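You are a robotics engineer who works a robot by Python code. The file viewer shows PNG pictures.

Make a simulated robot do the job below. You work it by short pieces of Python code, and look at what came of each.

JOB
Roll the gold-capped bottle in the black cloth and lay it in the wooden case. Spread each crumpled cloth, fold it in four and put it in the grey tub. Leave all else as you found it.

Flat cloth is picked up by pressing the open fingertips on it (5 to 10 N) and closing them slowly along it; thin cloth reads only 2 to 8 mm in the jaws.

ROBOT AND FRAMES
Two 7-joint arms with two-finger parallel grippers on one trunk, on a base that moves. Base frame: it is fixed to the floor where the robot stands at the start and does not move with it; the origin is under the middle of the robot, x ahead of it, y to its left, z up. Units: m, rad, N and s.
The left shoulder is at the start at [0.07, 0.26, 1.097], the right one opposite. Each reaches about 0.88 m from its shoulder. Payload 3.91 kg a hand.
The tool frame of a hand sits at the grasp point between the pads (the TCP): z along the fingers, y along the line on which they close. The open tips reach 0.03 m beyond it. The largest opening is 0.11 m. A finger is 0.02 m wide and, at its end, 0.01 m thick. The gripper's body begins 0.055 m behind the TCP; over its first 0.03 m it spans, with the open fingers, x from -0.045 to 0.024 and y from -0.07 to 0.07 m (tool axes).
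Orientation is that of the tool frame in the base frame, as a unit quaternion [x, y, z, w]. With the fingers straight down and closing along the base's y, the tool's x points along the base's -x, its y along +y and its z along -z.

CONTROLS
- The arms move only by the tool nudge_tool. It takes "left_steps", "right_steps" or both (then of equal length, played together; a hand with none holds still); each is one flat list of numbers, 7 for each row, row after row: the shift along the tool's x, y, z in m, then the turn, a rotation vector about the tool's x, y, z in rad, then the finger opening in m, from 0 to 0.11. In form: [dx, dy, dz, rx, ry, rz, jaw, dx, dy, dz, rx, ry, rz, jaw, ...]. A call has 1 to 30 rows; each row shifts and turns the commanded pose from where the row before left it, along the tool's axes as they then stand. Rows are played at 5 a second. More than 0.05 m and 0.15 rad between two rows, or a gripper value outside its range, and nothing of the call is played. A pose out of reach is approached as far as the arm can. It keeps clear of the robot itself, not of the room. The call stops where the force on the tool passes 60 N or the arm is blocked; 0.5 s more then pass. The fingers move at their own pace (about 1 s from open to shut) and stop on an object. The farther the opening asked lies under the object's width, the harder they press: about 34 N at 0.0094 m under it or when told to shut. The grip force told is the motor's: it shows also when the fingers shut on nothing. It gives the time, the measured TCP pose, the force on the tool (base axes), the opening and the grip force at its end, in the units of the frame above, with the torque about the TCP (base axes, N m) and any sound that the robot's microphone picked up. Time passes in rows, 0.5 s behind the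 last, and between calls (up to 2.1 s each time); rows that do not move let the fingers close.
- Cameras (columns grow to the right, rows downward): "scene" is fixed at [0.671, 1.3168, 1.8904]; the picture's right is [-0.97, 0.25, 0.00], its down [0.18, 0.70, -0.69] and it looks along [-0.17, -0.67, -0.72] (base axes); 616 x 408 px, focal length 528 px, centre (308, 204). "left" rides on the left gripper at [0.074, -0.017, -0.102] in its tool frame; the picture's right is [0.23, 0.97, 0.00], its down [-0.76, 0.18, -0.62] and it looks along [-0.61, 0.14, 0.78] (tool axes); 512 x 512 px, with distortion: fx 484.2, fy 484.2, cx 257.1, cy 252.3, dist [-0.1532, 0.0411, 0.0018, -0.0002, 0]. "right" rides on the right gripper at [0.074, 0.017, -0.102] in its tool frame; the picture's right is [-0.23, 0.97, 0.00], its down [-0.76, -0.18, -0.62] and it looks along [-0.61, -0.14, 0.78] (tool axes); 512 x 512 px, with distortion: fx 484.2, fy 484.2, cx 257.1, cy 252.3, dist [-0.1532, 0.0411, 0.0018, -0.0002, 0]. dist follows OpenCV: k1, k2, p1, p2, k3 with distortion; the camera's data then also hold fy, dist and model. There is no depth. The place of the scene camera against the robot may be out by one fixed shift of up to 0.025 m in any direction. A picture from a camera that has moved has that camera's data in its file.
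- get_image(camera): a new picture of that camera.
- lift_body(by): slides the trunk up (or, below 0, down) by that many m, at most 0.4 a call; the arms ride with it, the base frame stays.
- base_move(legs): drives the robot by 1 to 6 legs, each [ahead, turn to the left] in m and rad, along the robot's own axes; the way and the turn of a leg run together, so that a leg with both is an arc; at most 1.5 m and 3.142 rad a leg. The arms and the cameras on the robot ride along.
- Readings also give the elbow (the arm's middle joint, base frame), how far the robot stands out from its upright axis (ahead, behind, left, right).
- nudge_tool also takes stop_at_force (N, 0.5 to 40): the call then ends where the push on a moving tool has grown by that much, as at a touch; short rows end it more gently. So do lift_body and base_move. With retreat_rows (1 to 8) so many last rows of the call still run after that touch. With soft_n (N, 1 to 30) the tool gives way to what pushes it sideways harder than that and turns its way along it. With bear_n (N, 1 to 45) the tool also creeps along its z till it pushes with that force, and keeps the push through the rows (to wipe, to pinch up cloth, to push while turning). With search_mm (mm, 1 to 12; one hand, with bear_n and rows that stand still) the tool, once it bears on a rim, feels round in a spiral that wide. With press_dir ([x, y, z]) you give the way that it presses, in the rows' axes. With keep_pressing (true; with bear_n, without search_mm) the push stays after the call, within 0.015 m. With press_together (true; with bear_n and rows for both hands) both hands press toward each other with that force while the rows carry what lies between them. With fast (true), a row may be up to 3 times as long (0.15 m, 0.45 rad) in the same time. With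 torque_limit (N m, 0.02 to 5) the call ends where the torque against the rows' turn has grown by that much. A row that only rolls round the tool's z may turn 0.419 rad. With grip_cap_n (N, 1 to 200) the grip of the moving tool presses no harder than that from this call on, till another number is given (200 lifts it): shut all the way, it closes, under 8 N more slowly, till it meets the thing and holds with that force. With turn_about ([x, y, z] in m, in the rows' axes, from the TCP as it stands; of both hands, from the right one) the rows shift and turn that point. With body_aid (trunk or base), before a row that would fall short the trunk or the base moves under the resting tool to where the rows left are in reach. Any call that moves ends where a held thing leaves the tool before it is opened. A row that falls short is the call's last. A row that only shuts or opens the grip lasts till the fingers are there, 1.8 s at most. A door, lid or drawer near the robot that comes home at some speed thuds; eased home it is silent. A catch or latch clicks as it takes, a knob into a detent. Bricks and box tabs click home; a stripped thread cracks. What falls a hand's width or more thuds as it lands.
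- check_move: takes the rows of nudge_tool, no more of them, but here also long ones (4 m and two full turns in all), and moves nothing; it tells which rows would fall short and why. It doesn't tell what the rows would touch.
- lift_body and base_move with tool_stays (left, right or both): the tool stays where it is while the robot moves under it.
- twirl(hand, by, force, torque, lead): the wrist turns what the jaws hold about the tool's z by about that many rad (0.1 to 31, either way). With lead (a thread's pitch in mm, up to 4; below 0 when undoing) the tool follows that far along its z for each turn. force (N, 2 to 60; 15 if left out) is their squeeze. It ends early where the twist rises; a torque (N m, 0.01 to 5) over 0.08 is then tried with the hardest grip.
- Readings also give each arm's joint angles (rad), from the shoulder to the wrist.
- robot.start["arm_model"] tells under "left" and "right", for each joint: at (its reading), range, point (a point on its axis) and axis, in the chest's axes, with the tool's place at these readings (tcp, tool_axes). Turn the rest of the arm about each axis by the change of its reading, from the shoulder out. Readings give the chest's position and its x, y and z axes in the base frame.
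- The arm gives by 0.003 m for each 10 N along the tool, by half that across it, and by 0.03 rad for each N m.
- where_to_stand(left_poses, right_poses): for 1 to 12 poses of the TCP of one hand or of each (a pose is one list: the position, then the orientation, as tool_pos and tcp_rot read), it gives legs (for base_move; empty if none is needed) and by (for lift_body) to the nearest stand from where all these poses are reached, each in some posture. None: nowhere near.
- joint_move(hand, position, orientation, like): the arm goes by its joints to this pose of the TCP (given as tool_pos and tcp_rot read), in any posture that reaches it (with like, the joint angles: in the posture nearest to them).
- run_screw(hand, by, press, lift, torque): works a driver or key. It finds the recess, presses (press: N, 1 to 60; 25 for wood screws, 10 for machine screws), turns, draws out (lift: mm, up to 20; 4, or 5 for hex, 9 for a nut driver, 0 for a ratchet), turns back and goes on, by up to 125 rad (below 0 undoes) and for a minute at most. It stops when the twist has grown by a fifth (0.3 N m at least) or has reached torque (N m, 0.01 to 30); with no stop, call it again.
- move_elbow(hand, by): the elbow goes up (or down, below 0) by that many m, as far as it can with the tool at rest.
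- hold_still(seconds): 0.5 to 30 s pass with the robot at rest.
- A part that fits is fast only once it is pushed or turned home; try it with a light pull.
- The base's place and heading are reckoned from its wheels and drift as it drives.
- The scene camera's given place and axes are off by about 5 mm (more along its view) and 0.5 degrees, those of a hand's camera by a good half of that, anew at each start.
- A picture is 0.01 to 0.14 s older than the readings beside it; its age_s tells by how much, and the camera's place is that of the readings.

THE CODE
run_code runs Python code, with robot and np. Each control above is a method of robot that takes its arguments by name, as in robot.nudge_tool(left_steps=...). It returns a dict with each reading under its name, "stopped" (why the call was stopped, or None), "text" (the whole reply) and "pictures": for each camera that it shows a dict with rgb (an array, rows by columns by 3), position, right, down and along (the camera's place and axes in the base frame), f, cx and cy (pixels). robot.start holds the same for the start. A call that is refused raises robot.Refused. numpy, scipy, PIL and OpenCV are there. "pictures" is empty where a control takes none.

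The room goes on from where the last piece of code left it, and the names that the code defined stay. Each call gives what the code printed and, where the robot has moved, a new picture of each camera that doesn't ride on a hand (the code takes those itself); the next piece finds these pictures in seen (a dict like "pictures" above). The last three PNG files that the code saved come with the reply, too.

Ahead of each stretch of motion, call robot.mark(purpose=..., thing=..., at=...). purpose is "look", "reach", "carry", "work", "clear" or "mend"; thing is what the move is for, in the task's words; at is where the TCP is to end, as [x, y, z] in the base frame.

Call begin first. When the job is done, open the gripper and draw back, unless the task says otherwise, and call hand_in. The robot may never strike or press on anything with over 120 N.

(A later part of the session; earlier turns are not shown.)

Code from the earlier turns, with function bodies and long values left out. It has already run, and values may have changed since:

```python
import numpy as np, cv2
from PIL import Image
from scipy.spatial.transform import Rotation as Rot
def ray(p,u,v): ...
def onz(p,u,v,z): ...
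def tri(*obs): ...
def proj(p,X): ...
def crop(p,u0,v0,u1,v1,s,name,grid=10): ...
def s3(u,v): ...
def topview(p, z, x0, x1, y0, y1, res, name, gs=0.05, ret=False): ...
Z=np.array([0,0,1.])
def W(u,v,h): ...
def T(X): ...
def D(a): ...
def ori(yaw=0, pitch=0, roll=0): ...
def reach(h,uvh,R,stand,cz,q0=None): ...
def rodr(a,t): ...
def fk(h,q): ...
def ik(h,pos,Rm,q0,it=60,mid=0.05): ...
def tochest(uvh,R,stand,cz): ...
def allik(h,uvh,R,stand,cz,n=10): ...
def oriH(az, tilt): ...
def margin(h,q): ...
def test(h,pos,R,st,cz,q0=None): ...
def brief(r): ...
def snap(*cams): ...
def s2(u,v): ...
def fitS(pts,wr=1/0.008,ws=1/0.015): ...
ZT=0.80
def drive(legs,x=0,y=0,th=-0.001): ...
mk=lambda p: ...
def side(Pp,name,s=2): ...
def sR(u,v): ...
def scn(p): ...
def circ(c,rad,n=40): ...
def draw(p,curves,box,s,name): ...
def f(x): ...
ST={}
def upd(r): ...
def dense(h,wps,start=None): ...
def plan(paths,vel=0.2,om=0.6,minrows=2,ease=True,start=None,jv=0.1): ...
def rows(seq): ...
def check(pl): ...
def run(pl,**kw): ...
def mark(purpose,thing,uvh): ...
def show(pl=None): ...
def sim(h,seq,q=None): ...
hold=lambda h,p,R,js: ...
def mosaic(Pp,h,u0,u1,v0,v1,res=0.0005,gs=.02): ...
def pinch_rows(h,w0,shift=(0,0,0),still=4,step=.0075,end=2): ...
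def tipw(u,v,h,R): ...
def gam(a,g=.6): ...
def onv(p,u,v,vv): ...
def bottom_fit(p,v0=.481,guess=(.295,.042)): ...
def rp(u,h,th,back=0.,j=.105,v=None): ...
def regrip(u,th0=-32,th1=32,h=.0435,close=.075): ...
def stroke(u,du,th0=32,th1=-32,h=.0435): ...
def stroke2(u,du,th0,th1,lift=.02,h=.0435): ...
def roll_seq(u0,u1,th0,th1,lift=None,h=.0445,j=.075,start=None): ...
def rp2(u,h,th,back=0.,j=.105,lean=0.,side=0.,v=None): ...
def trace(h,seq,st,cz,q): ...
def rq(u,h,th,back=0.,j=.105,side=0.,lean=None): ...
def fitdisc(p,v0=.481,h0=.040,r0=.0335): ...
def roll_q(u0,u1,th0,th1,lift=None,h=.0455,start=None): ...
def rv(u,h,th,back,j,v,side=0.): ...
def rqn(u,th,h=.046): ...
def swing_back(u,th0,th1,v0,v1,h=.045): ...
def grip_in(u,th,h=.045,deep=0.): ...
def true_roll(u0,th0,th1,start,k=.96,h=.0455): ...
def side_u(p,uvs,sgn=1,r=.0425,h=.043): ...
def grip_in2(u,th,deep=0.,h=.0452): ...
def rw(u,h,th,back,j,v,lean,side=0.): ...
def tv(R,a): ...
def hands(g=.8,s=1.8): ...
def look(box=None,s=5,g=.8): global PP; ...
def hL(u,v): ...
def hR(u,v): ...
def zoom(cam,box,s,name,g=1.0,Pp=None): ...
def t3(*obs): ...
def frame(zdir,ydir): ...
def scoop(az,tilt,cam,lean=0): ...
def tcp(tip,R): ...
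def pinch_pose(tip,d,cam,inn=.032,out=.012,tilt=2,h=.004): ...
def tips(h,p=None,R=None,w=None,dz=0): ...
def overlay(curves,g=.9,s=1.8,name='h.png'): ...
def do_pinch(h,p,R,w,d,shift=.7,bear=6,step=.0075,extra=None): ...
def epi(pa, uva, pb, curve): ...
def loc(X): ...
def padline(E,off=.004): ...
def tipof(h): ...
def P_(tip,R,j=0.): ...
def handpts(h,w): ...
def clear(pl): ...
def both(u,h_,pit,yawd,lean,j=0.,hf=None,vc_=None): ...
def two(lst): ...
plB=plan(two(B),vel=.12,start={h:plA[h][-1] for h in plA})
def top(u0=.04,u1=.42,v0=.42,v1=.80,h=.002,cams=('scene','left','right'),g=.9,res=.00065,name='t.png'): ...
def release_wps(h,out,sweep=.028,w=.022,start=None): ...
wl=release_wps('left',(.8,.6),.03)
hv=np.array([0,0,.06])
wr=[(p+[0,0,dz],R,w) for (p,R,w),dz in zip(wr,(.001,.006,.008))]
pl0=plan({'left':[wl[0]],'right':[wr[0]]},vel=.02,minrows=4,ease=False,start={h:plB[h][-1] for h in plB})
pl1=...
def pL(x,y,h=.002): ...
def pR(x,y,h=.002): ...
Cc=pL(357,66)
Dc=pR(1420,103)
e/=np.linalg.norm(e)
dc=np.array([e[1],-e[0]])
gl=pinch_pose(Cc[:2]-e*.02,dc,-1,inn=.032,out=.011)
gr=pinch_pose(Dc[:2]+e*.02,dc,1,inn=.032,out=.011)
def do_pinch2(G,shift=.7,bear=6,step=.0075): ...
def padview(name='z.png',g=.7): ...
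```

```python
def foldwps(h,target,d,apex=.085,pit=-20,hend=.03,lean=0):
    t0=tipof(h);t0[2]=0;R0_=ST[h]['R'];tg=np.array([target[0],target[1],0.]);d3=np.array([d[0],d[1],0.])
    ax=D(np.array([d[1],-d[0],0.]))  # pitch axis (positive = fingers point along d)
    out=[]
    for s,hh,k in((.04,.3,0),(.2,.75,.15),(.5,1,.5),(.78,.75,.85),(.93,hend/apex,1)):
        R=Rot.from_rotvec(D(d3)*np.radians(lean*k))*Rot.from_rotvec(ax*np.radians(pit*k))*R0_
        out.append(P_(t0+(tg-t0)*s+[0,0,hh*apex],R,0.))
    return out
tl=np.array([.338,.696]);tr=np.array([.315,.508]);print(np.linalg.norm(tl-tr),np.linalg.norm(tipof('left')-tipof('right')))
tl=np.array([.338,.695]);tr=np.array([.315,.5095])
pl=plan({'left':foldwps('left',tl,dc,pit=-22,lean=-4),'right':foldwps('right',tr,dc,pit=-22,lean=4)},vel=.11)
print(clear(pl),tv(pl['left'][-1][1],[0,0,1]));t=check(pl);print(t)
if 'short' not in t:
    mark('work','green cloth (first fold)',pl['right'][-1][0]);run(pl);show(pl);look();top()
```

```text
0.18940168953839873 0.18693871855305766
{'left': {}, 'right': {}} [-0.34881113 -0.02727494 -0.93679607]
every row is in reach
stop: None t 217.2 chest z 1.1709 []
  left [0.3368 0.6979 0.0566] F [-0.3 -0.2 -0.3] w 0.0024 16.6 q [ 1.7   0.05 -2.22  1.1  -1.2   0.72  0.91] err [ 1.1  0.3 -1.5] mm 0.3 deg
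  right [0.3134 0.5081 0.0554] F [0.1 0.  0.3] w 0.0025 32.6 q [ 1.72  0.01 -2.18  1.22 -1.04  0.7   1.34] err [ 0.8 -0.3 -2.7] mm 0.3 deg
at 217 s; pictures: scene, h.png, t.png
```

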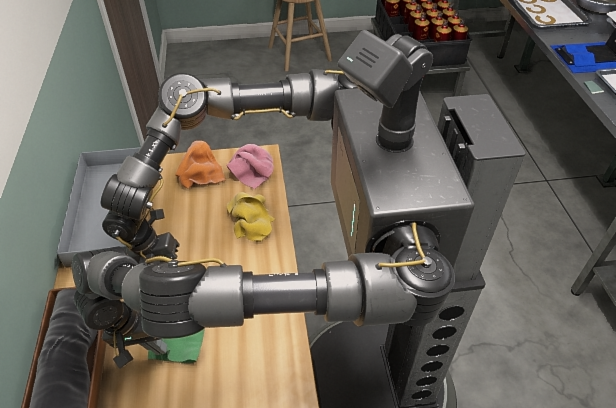

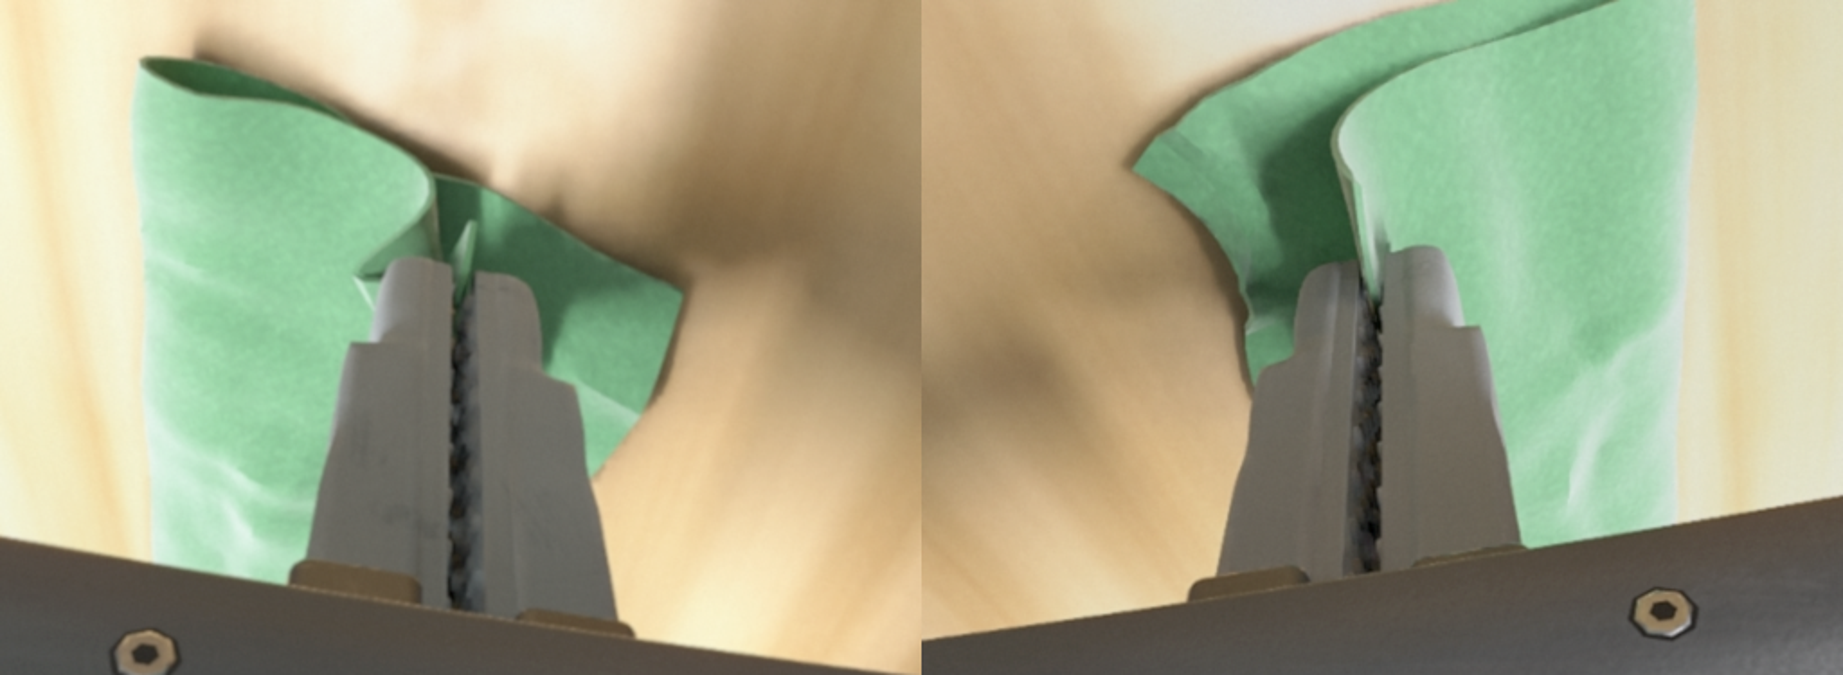

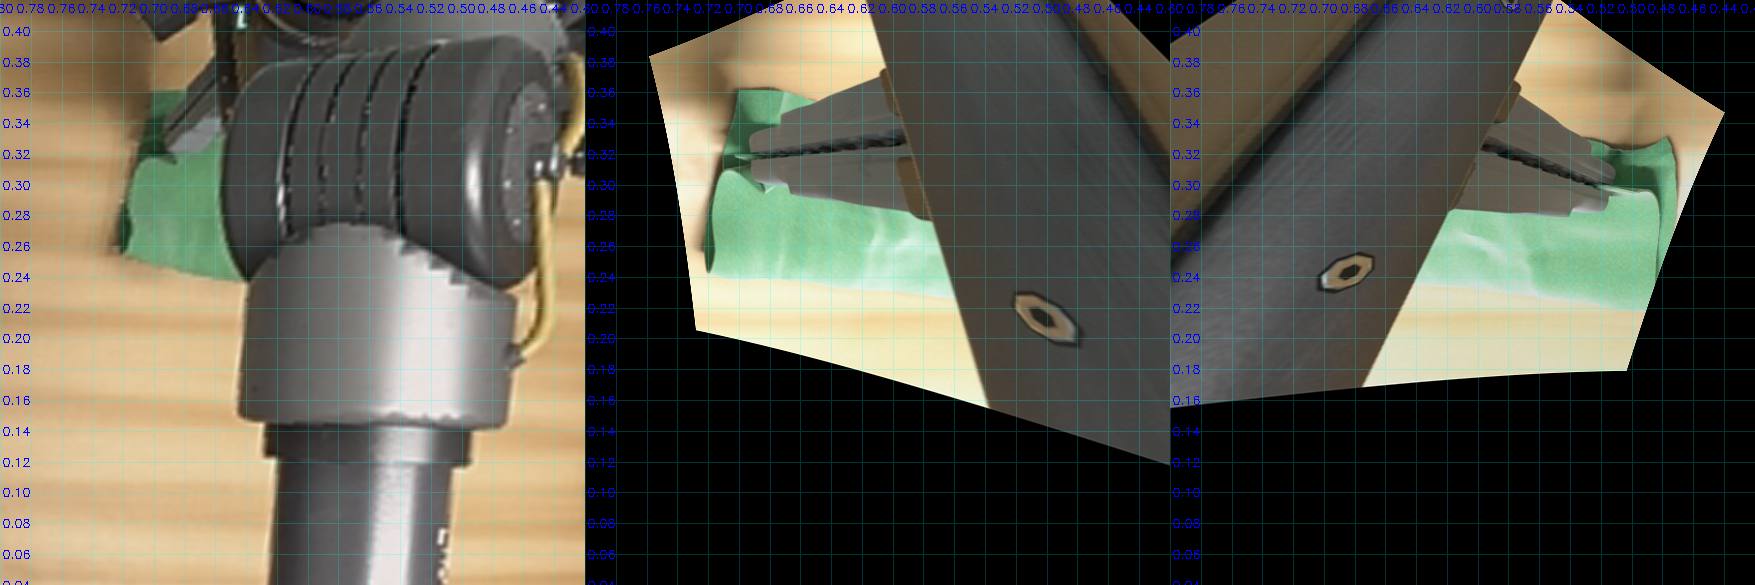

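```python
padview();print(pL(684,292),pR(1132,168),tipof('left'),tipof('right'))
```

```text
[0.36185966 0.70044391 0.002     ] [0.33085914 0.4774496  0.002     ] [0.32643485 0.69700417 0.02845782] [0.30336689 0.51096215 0.02727402]
at 217 s; pictures: z.png
```

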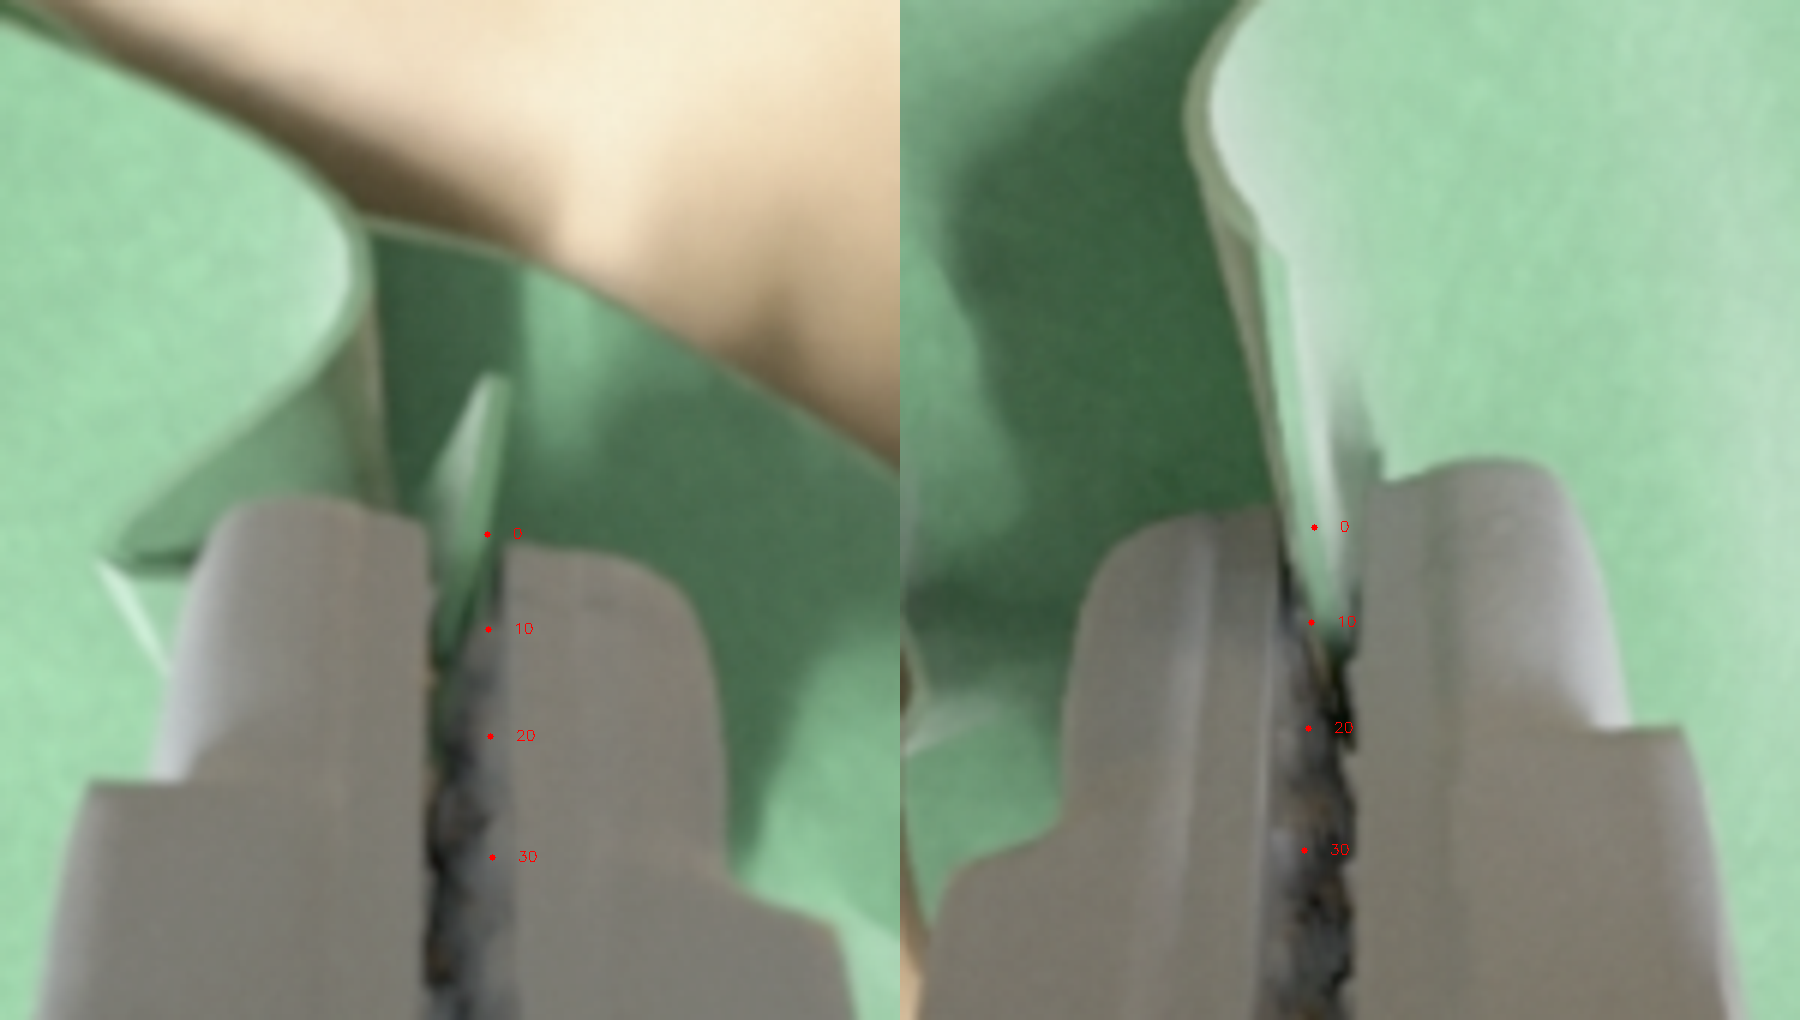

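```python
st0={h:pl[h][-1] for h in pl}
Rz=Rot.from_rotvec(Z*np.radians(-2))
pa=plan({'left':[P_((.341,.684,.009),Rz*st0['left'][1],0)],'right':[P_((.312,.499,.009),Rz*st0['right'][1],0)]},vel=.06,start=st0)
df=np.array([.99,-.137])
wl=release_wps('left',df,.022,w=.02,start=pa['left'][-1]);wr=release_wps('right',df,.022,w=.02,start=pa['right'][-1])
wl=[(p-[0,0,dz],R,w) for (p,R,w),dz in zip(wl,(.002,.005,0))];wr=[(p-[0,0,dz],R,w) for (p,R,w),dz in zip(wr,(.002,.005,0))]
pb=plan({'left':[wl[0]],'right':[wr[0]]},vel=.02,minrows=4,ease=False,start={h:pa[h][-1] for h in pa})
pc=plan({'left':wl[1:]+[((.345,.68,.11),ori(-110,-10,-12),.035)],'right':wr[1:]+[((.33,.46,.11),ori(90,-10,10),.035)]},vel=.08,start={h:pb[h][-1] for h in pb})
al={h:pa[h]+pb[h][1:]+pc[h][1:] for h in pa};print(clear(al),check(al))
mark('work','green cloth (first fold)',pa['right'][-1][0]);run({h:pa[h]+pb[h][1:] for h in pa});show(pb);look()
```

```text
{'left': {'case': (0.016, 9), 'roll': (0.007, 10)}, 'right': {}} every row is in reach
stop: None t 219.3 chest z 1.1709 []
  left [0.361  0.6836 0.0377] F [-0.2 -0.1 -0.1] w 0.0203 0.0 q [ 1.65 -0.09 -2.38  0.84 -1.17  0.89  0.79] err [ 0.6  0.4 -1.9] mm 0.2 deg
  right [0.3315 0.494  0.0374] F [0.  0.3 0.8] w 0.0202 0.1 q [ 1.68  0.   -2.23  1.12 -1.03  0.73  1.29] err [ 0.6 -0.6 -2.2] mm 0.3 deg
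at 219 s; pictures: scene, h.png
```

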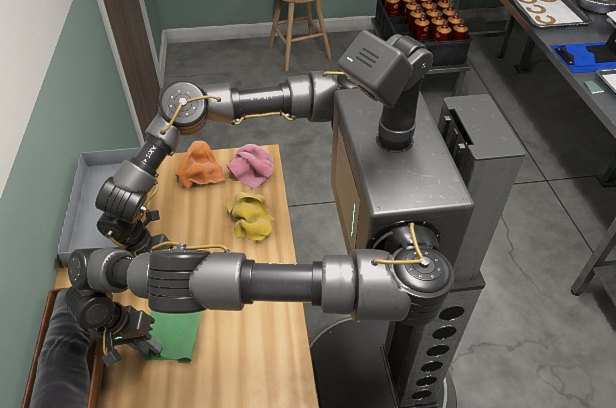

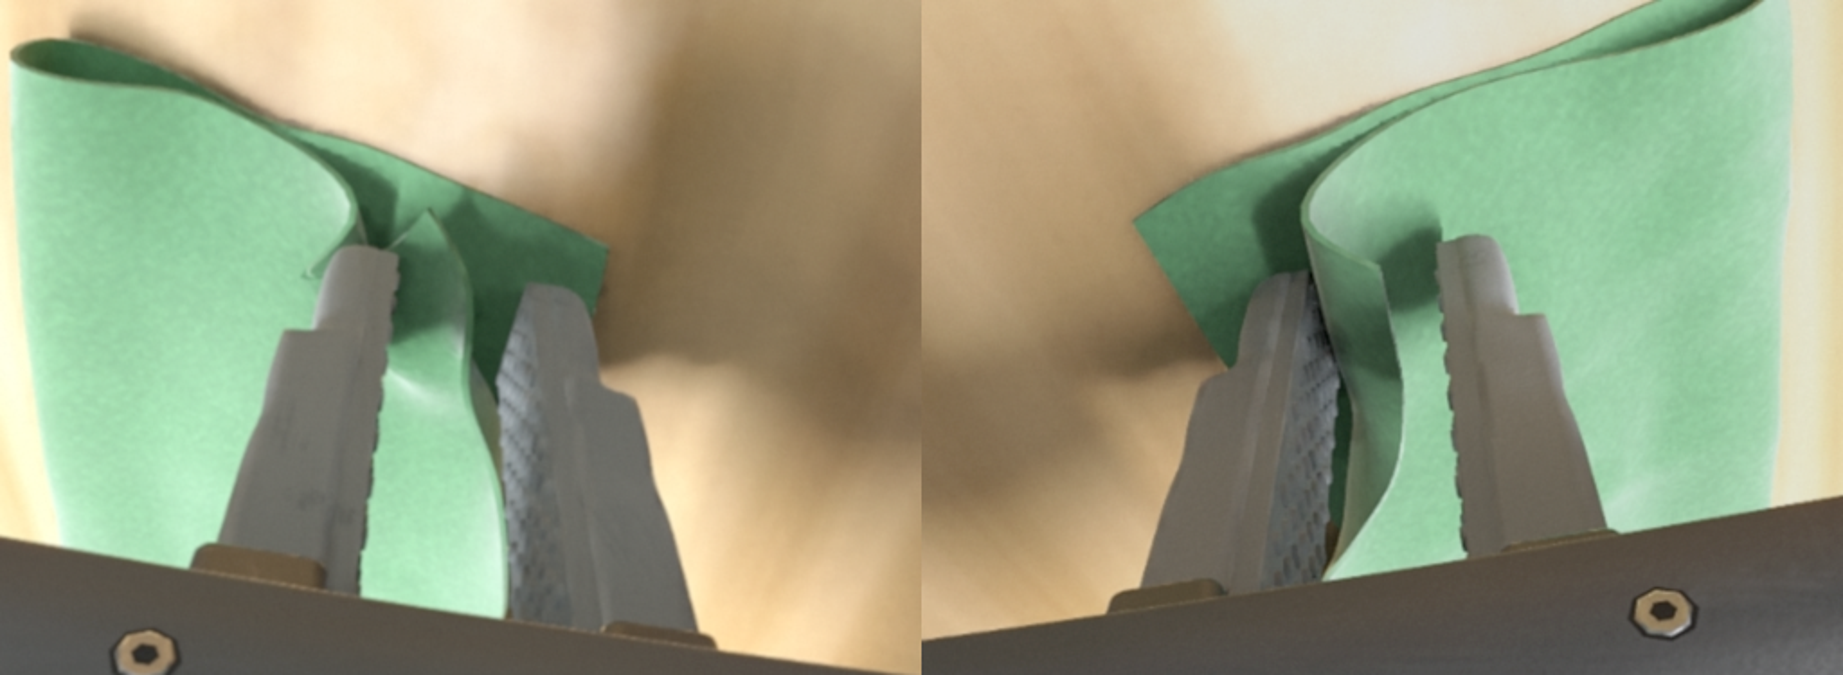

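```python
def rp(R,deg,d=df): return Rot.from_rotvec(D(np.array([d[1],-d[0],0.]))*np.radians(deg))*R
Rl,Rr=pb['left'][-1][1],pb['right'][-1][1]
pc=plan({'left':[P_((.372,.68,.011),rp(Rl,9),.02),P_((.387,.678,.02),rp(Rl,16),.024),P_((.36,.67,.085),rp(Rl,14),.03)],
         'right':[P_((.345,.494,.011),rp(Rr,7),.02),P_((.362,.491,.02),rp(Rr,14),.024),P_((.335,.46,.085),rp(Rr,14),.03)]},vel=.08,start={h:pb[h][-1] for h in pb})
print(clear(pc),check(pc))
mark('clear','green cloth (first fold)',pc['right'][-1][0]);run(pc);show(pc);look();top()
```

```text
{'left': {'case': (0.019, 0), 'roll': (0.014, 3)}, 'right': {}} every row is in reach
stop: None t 221.8 chest z 1.1703 []
  left [0.3643 0.6721 0.1134] F [ 0.3 -0.1 -0.3] w 0.0304 0.0 q [ 1.83  0.11 -2.11  1.28 -1.14  0.51  1.03] err [ 0.8  0.7 -1.4] mm 0.3 deg
  right [0.3385 0.4574 0.1122] F [ 1.  -0.2  0. ] w 0.0292 0.0 q [ 1.87  0.18 -2.14  1.49 -1.03  0.45  1.43] err [ 0.7 -0.4 -2.6] mm 0.2 deg
at 222 s; pictures: scene, h.png, t.png
```

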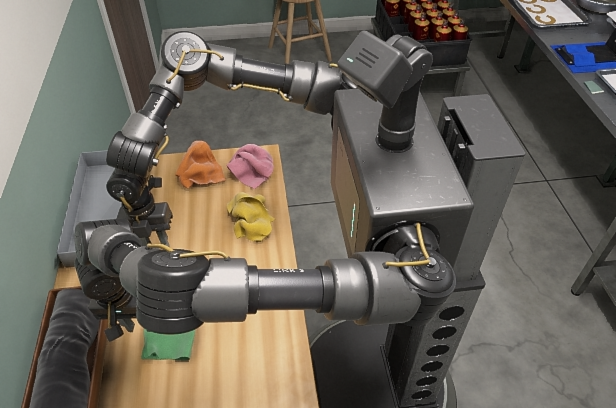

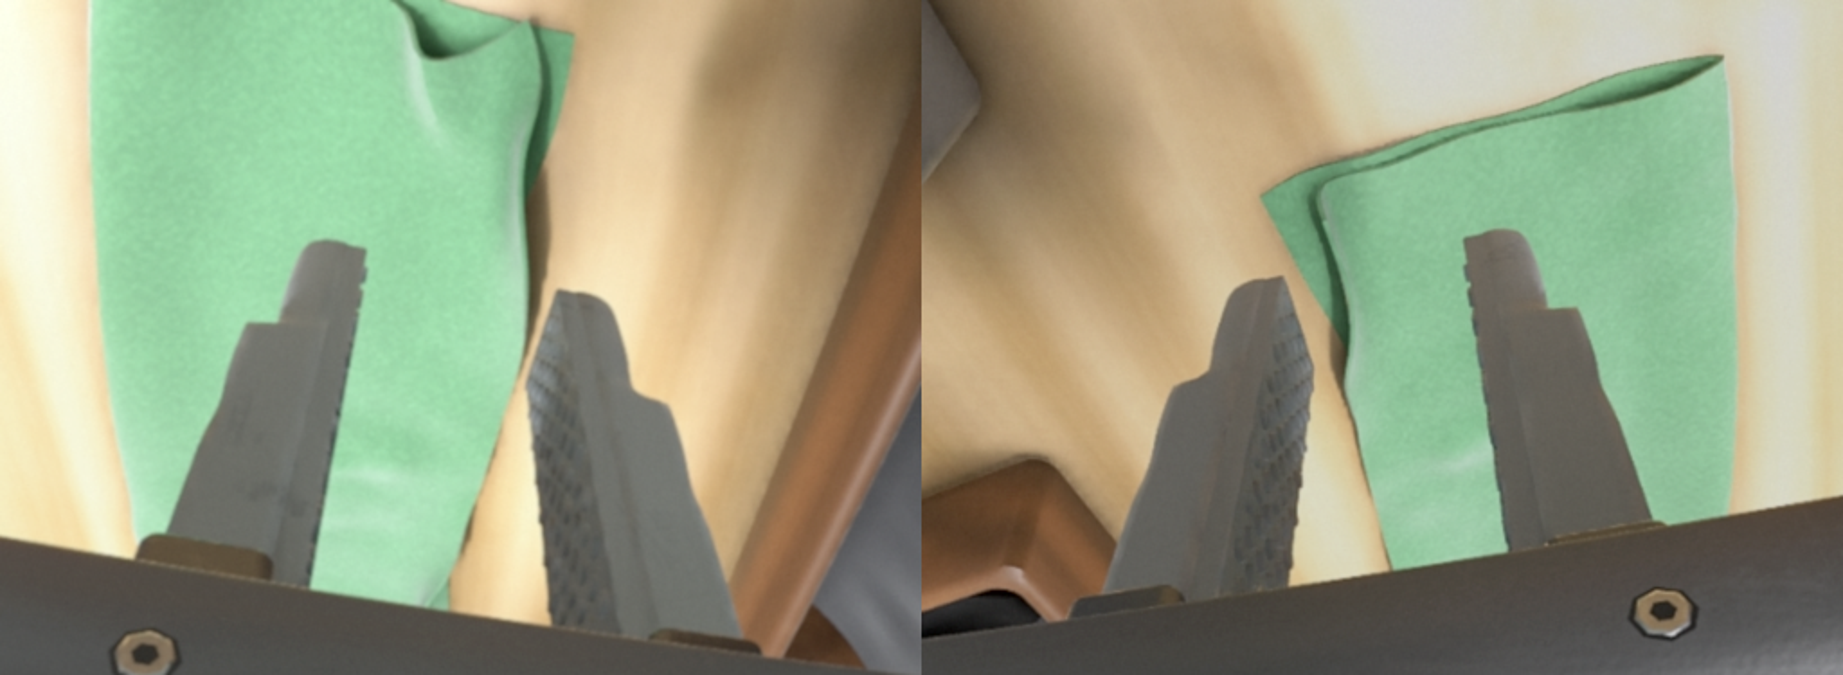

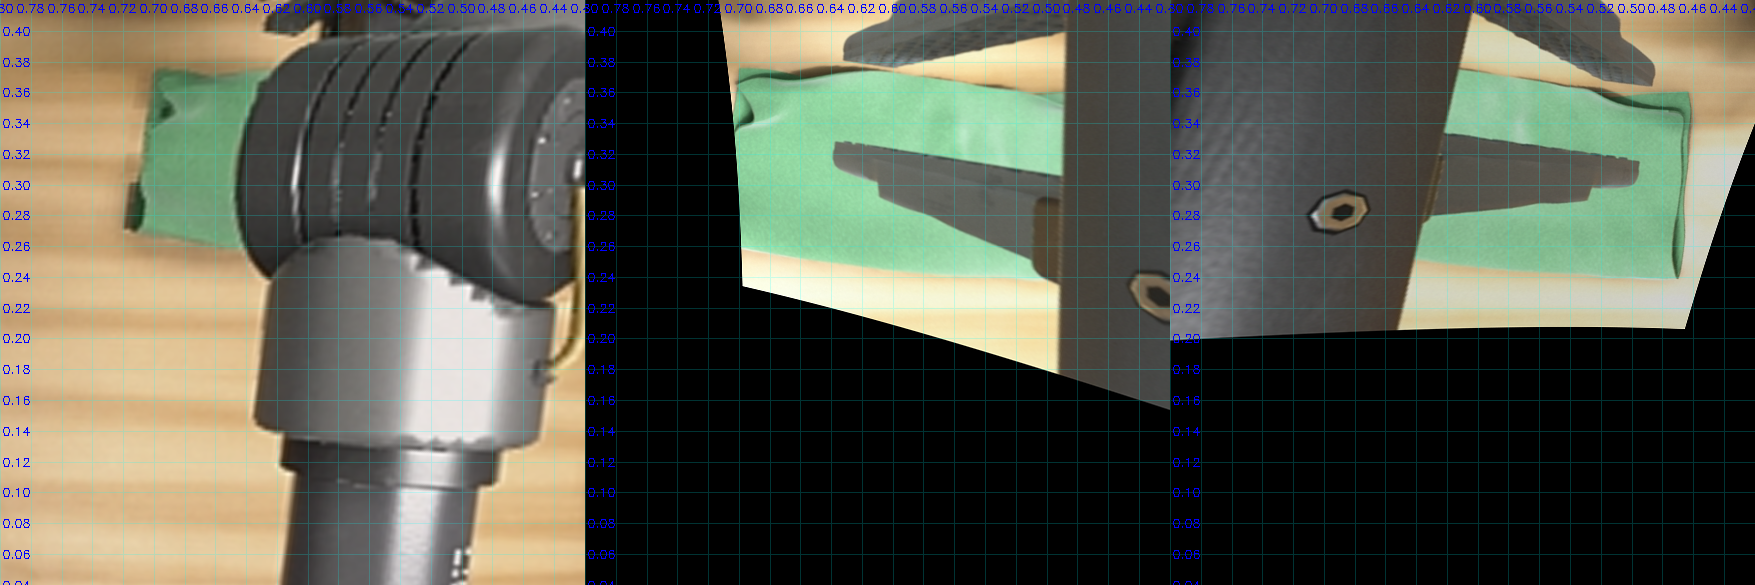

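```python
a_=pR(1722,57,.008);b_=pR(1265,193);print(a_,b_)
azv=86;d2=np.array([np.cos(np.radians(azv)),np.sin(np.radians(azv))])
g2=pinch_pose(((a_+b_)/2)[:2]+[.004,0],d2,1,inn=.036,out=.011,tilt=4,h=.006)
print(g2[0],tv(g2[1],[1,0,0]))
pl=plan({'left':[((.33,.60,.13),ori(-135,-3,-6),.04),(g2[0]+[0,0,.06],g2[1],g2[2])],'right':[((.32,.36,.17),ori(100,0,15),.04),((.29,.25,.20),ori(110,0,25),.05)]},vel=.16)
print(clear(pl));t=check(pl);print(t)
p2=plan({'left':[(g2[0],g2[1],g2[2])],'right':[(None,None,None)]},start={h:pl[h][-1] for h in pl});print(check({h:pl[h]+p2[h][1:] for h in pl}))
```

```text
[0.241816   0.46777838 0.008     ] [0.3590383  0.46338509 0.002     ]
[0.30515313 0.47596369 0.03592692] [ 9.97564050e-01 -6.97564737e-02 -1.47451495e-17]
{'left': {}, 'right': {}}
every row is in reach
every row is in reach
at 222 s; pictures: scene
```

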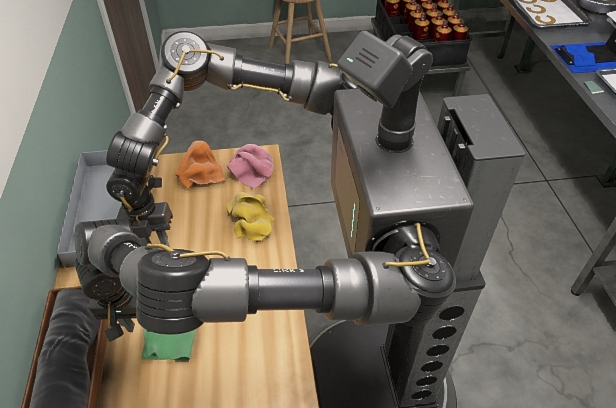

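```python
pl=plan({'left':[((.335,.60,.12),ori(-135,-3,-6),.04),(g2[0]+[0,0,.06],g2[1],g2[2])],'right':[((.325,.38,.14),ori(115,0,12),.04),((.30,.30,.16),ori(135,0,20),.05)]},vel=.16)
t=check(pl);print(t,clear(pl))
if 'short' not in t:
    mark('reach','green cloth (right end)',g2[0]+[0,0,.06]);run(pl);show(pl);look();top();overlay(tips('left',g2[0],g2[1],g2[2]))
```

```text
every row is in reach {'left': {}, 'right': {}}
stop: None t 225.4 chest z 1.1716 []
  left [0.3056 0.4748 0.0956] F [-0.2 -0.2 -0.1] w 0.0464 0.0 q [ 1.82 -0.41 -2.16  1.07 -1.12  0.52 -0.12] err [ 0.5 -1.2 -0.3] mm 0.4 deg
  right [0.3003 0.2999 0.1601] F [ 0.5  0.1 -0.1] w 0.0502 0.1 q [ 2.02  0.77 -2.17  1.85 -0.9   0.39  0.34] err [ 0.3 -0.1  0.1] mm 0.2 deg
at 225 s; pictures: scene, t.png, h.png
```

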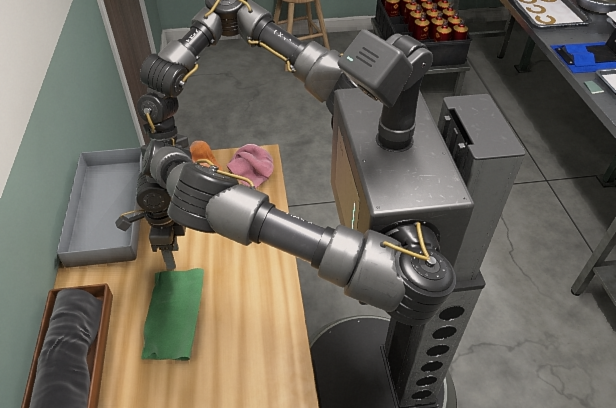

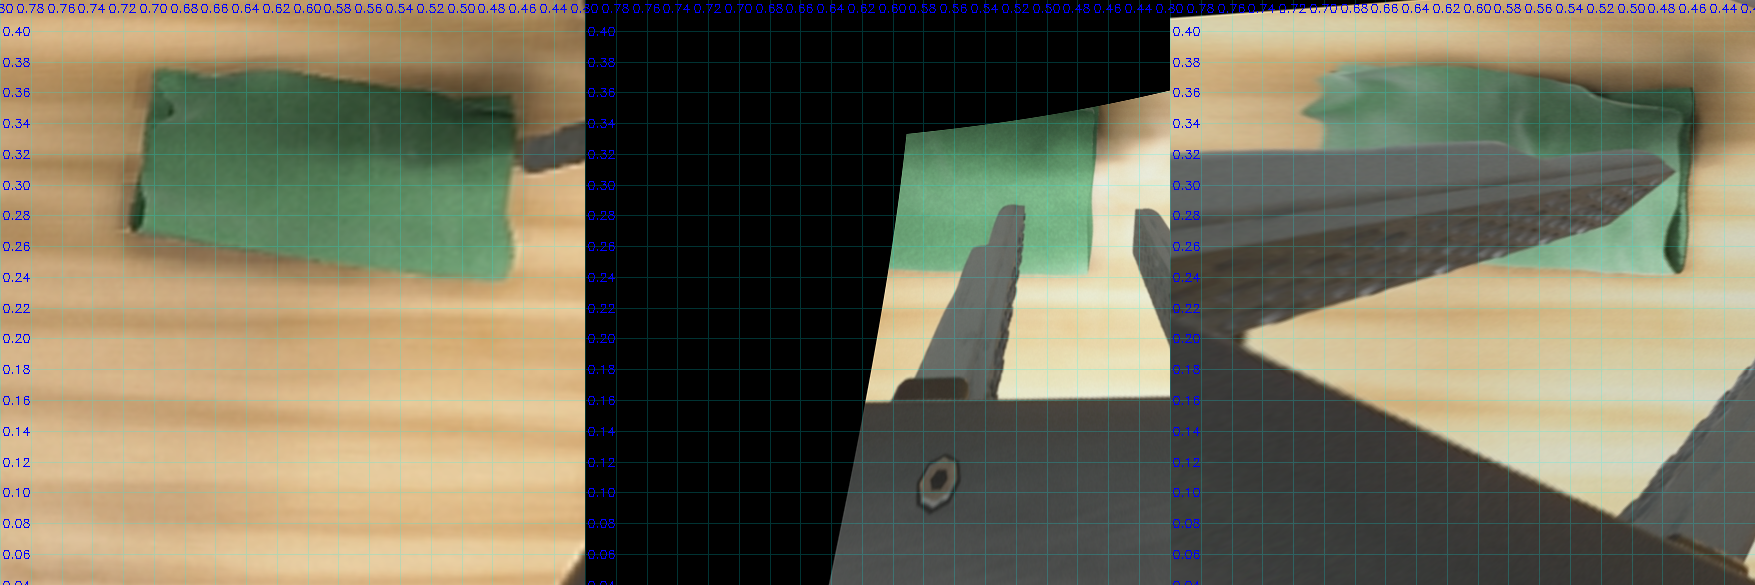

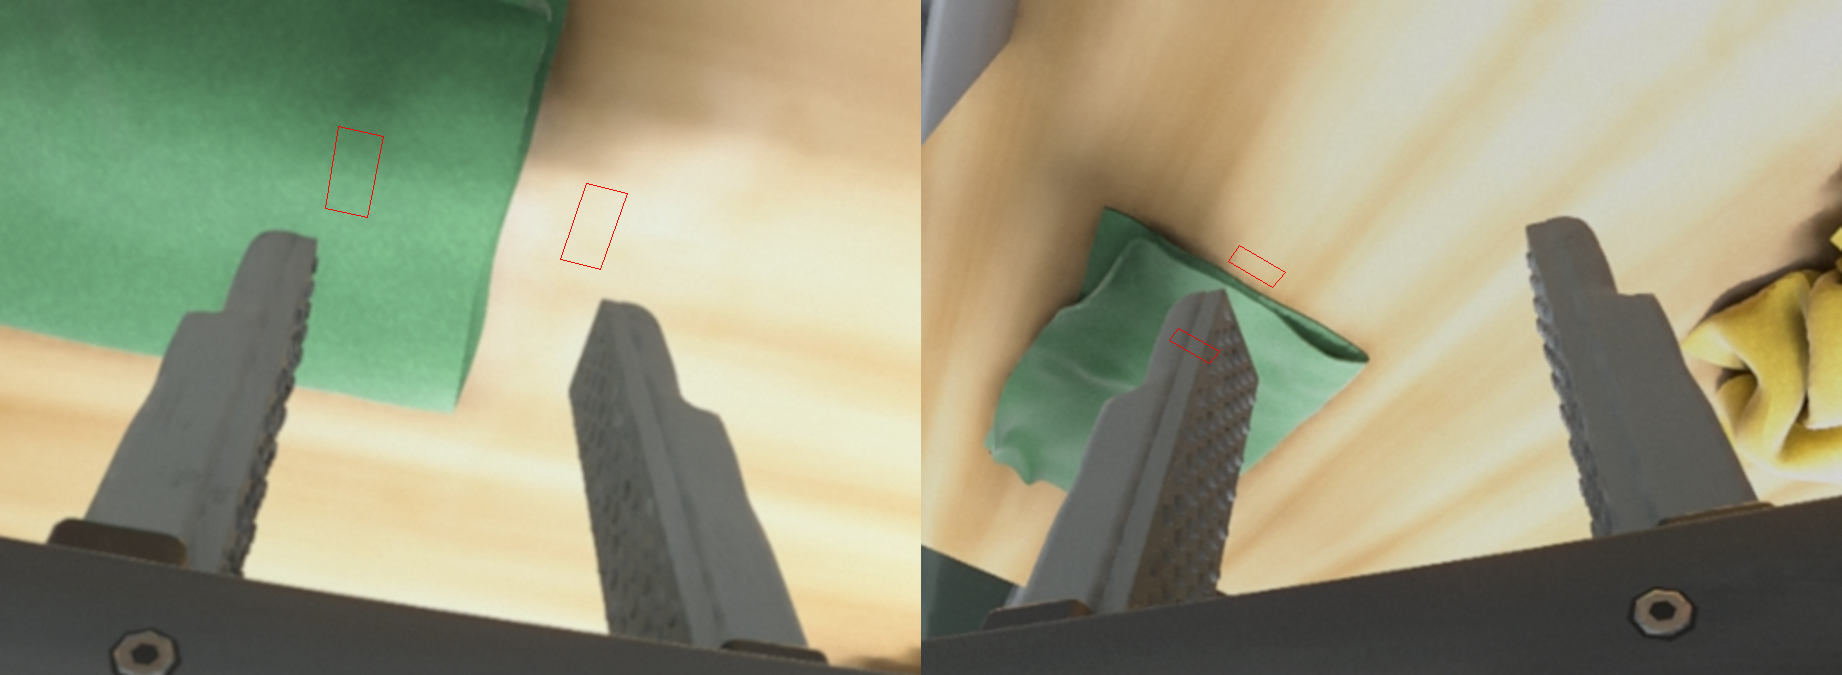

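```python
g2=pinch_pose((.308,.4665),d2,1,inn=.036,out=.009,tilt=3,h=.006)
mark('reach','green cloth (right end)',g2[0]);do_pinch('left',*g2);look();padview()
```

```text
stop: None t 229.0 chest z 1.1712 []
  left [0.31   0.4942 0.0319] F [-0.4 -1.6  4.8] w 0.0083 4.5 q [ 1.65 -0.34 -2.11  1.05 -1.15  0.32 -0.21] err [-0.3 -0.5 -5.2] mm 0.3 deg
  right [0.2996 0.2996 0.1603] F [0.9 0.  0. ] w 0.0502 0.1 q [ 2.02  0.77 -2.17  1.85 -0.9   0.39  0.34] 
[-0.45, -1.69, 4.97]
at 229 s; pictures: scene, h.png, z.png
```

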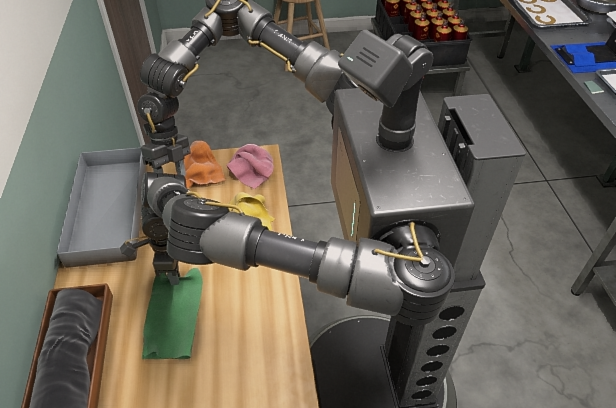

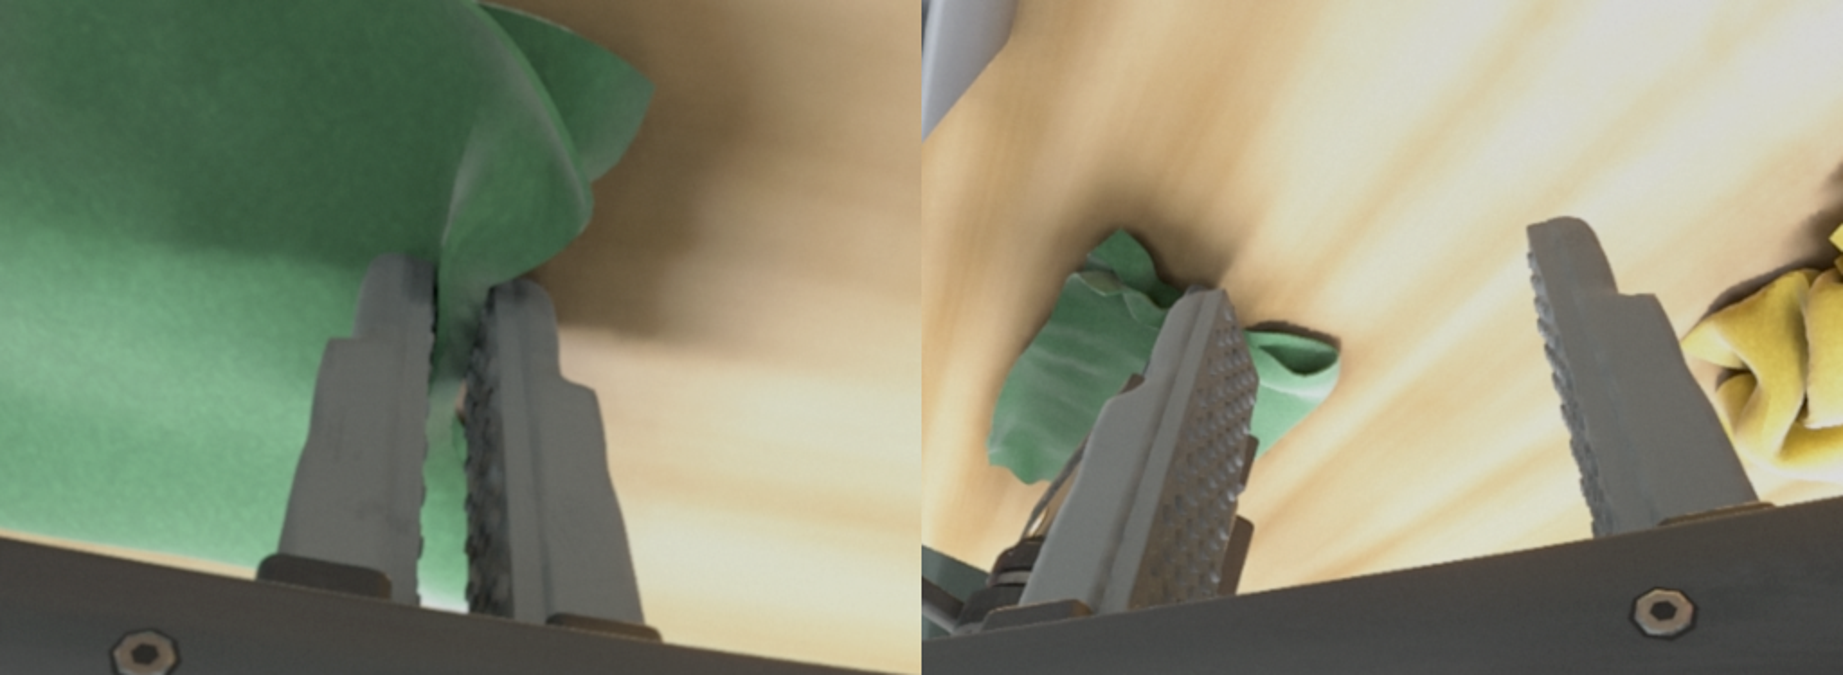

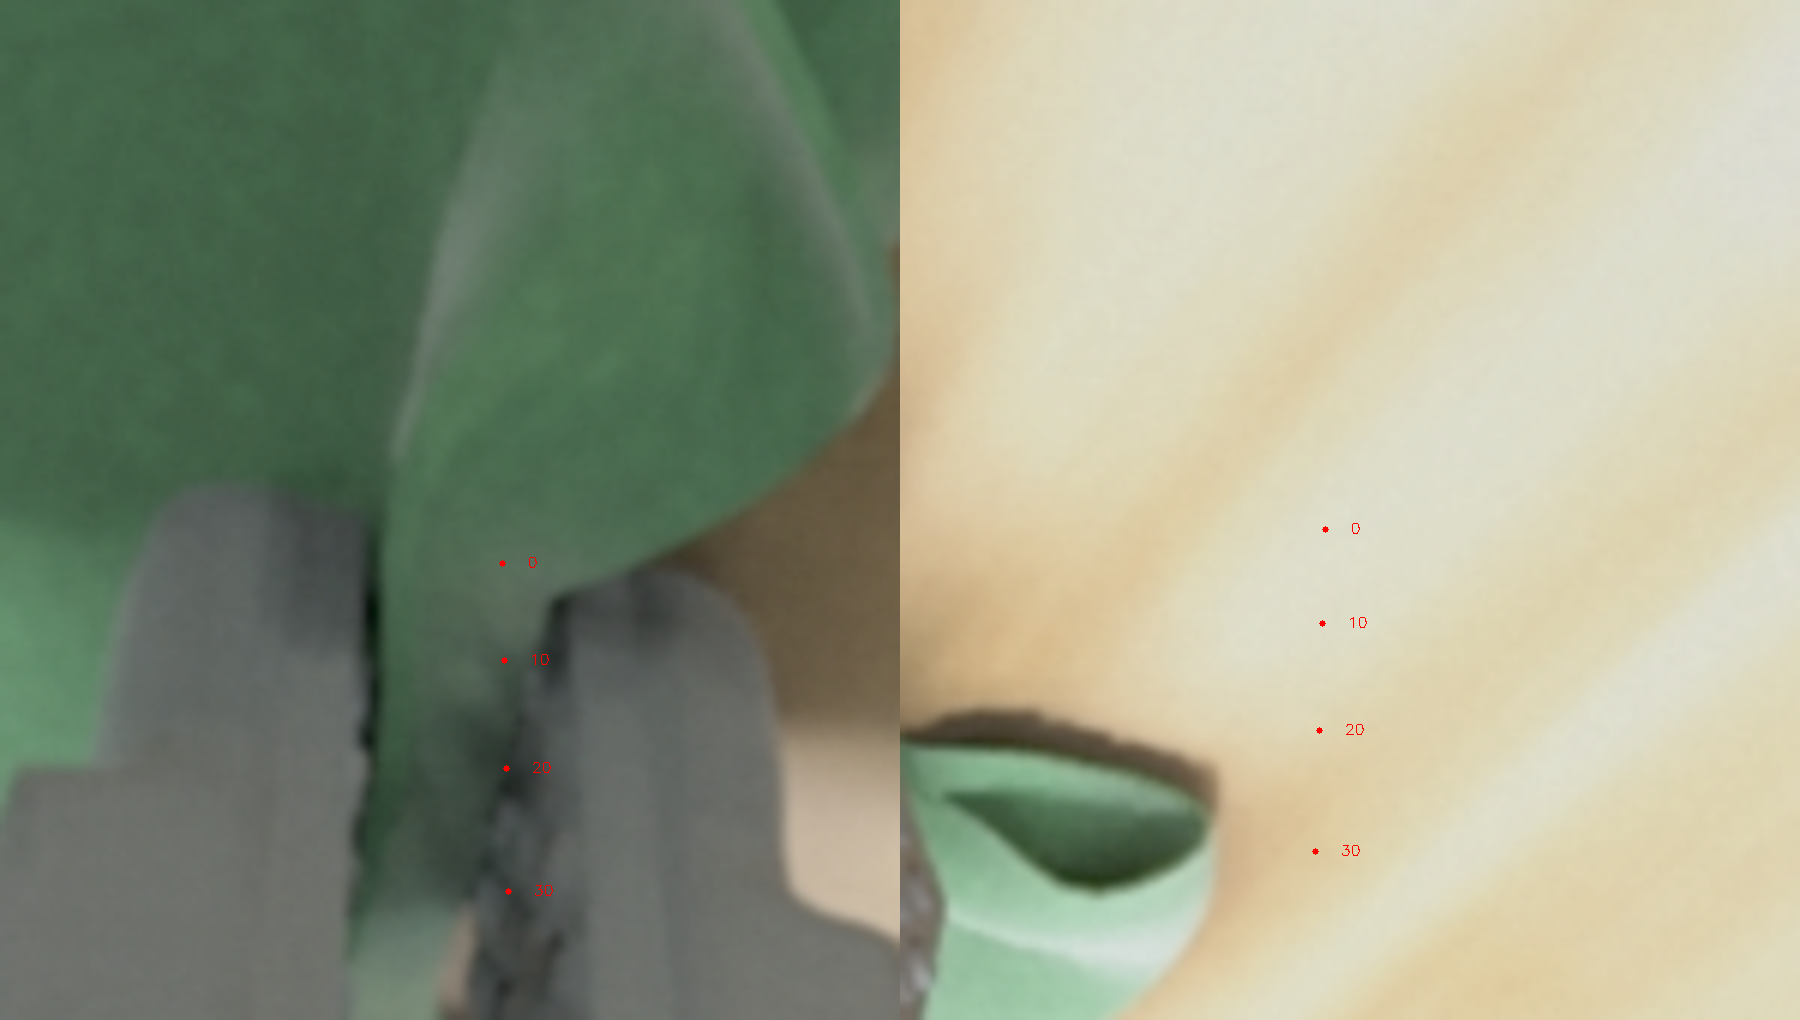

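```python
print(ST['r']['text'][:900]);r=robot.get_image(camera='left');print(r['text'][:600])
```

```text
time_s: 229.0
left_tool_pos: [0.8171, 0.514, 0.8319]
left_tcp_rot: [0.995, -0.094, 0.004, -0.024]
left_force: [-0.4, -1.6, 4.8]
left_mean force: [-0.45, -1.69, 4.97]
left_torque: [0.03, 0.0, 0.0]
left_grip_width: 0.0083
left_grasp_force: 4.5
left_joint angles: [1.651, -0.342, -2.11, 1.052, -1.152, 0.325, -0.208]
left_elbow: [0.725, 0.708, 1.184]
right_tool_pos: [0.7843, 0.3219, 0.9603]
right_tcp_rot: [0.887, -0.428, -0.056, -0.163]
right_force: [0.9, 0.0, 0.0]
right_mean force: [1.03, -0.01, -0.02]
right_torque: [0.0, 0.13, 0.04]
right_grip_width: 0.0502
right_grasp_force: 0.1
right_joint angles: [2.018, 0.773, -2.166, 1.85, -0.904, 0.394, 0.337]
right_elbow: [0.576, 0.107, 1.28]
left joints allow a turn about the tool's z of: [2.967, -3.316]
trunk travel left (down, up): [-0.681, 0.259]
robot x, y, heading: [0.2992, 0.6463, -0.113]
stands out: [0.63, 0.28, 0.33, 0.59]
chest position: [0
taken
at 229 s; pictures: none, as the robot has not moved
```

```python
p,R=ST['left']['p'],ST['left']['R']
seq=[(p,R,0)]*4+[(p+[0,.001,.006],R,0),(p+[0,.005,.018],R,0),(p+[.001,.012,.032],R,0),(p+[.001,.018,.04],R,0)]
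mark('work','green cloth (second fold)',seq[-1][0]);run({'left':seq});show({'left':seq});look((120,240,230,370),7)
```

```text
stop: None t 230.9 chest z 1.1712 []
  left [0.3113 0.513  0.0692] F [ 0.1 -0.2 -0.4] w 0.0055 33.4 q [ 1.73 -0.27 -2.05  1.17 -1.19  0.33 -0.19] err [ 0.3  0.8 -2.7] mm 0.3 deg
  right [0.3001 0.2998 0.1602] F [0.8 0.  0.2] w 0.0502 0.0 q [ 2.02  0.77 -2.17  1.85 -0.9   0.39  0.34]
at 231 s; pictures: scene, h.png, a.png
```

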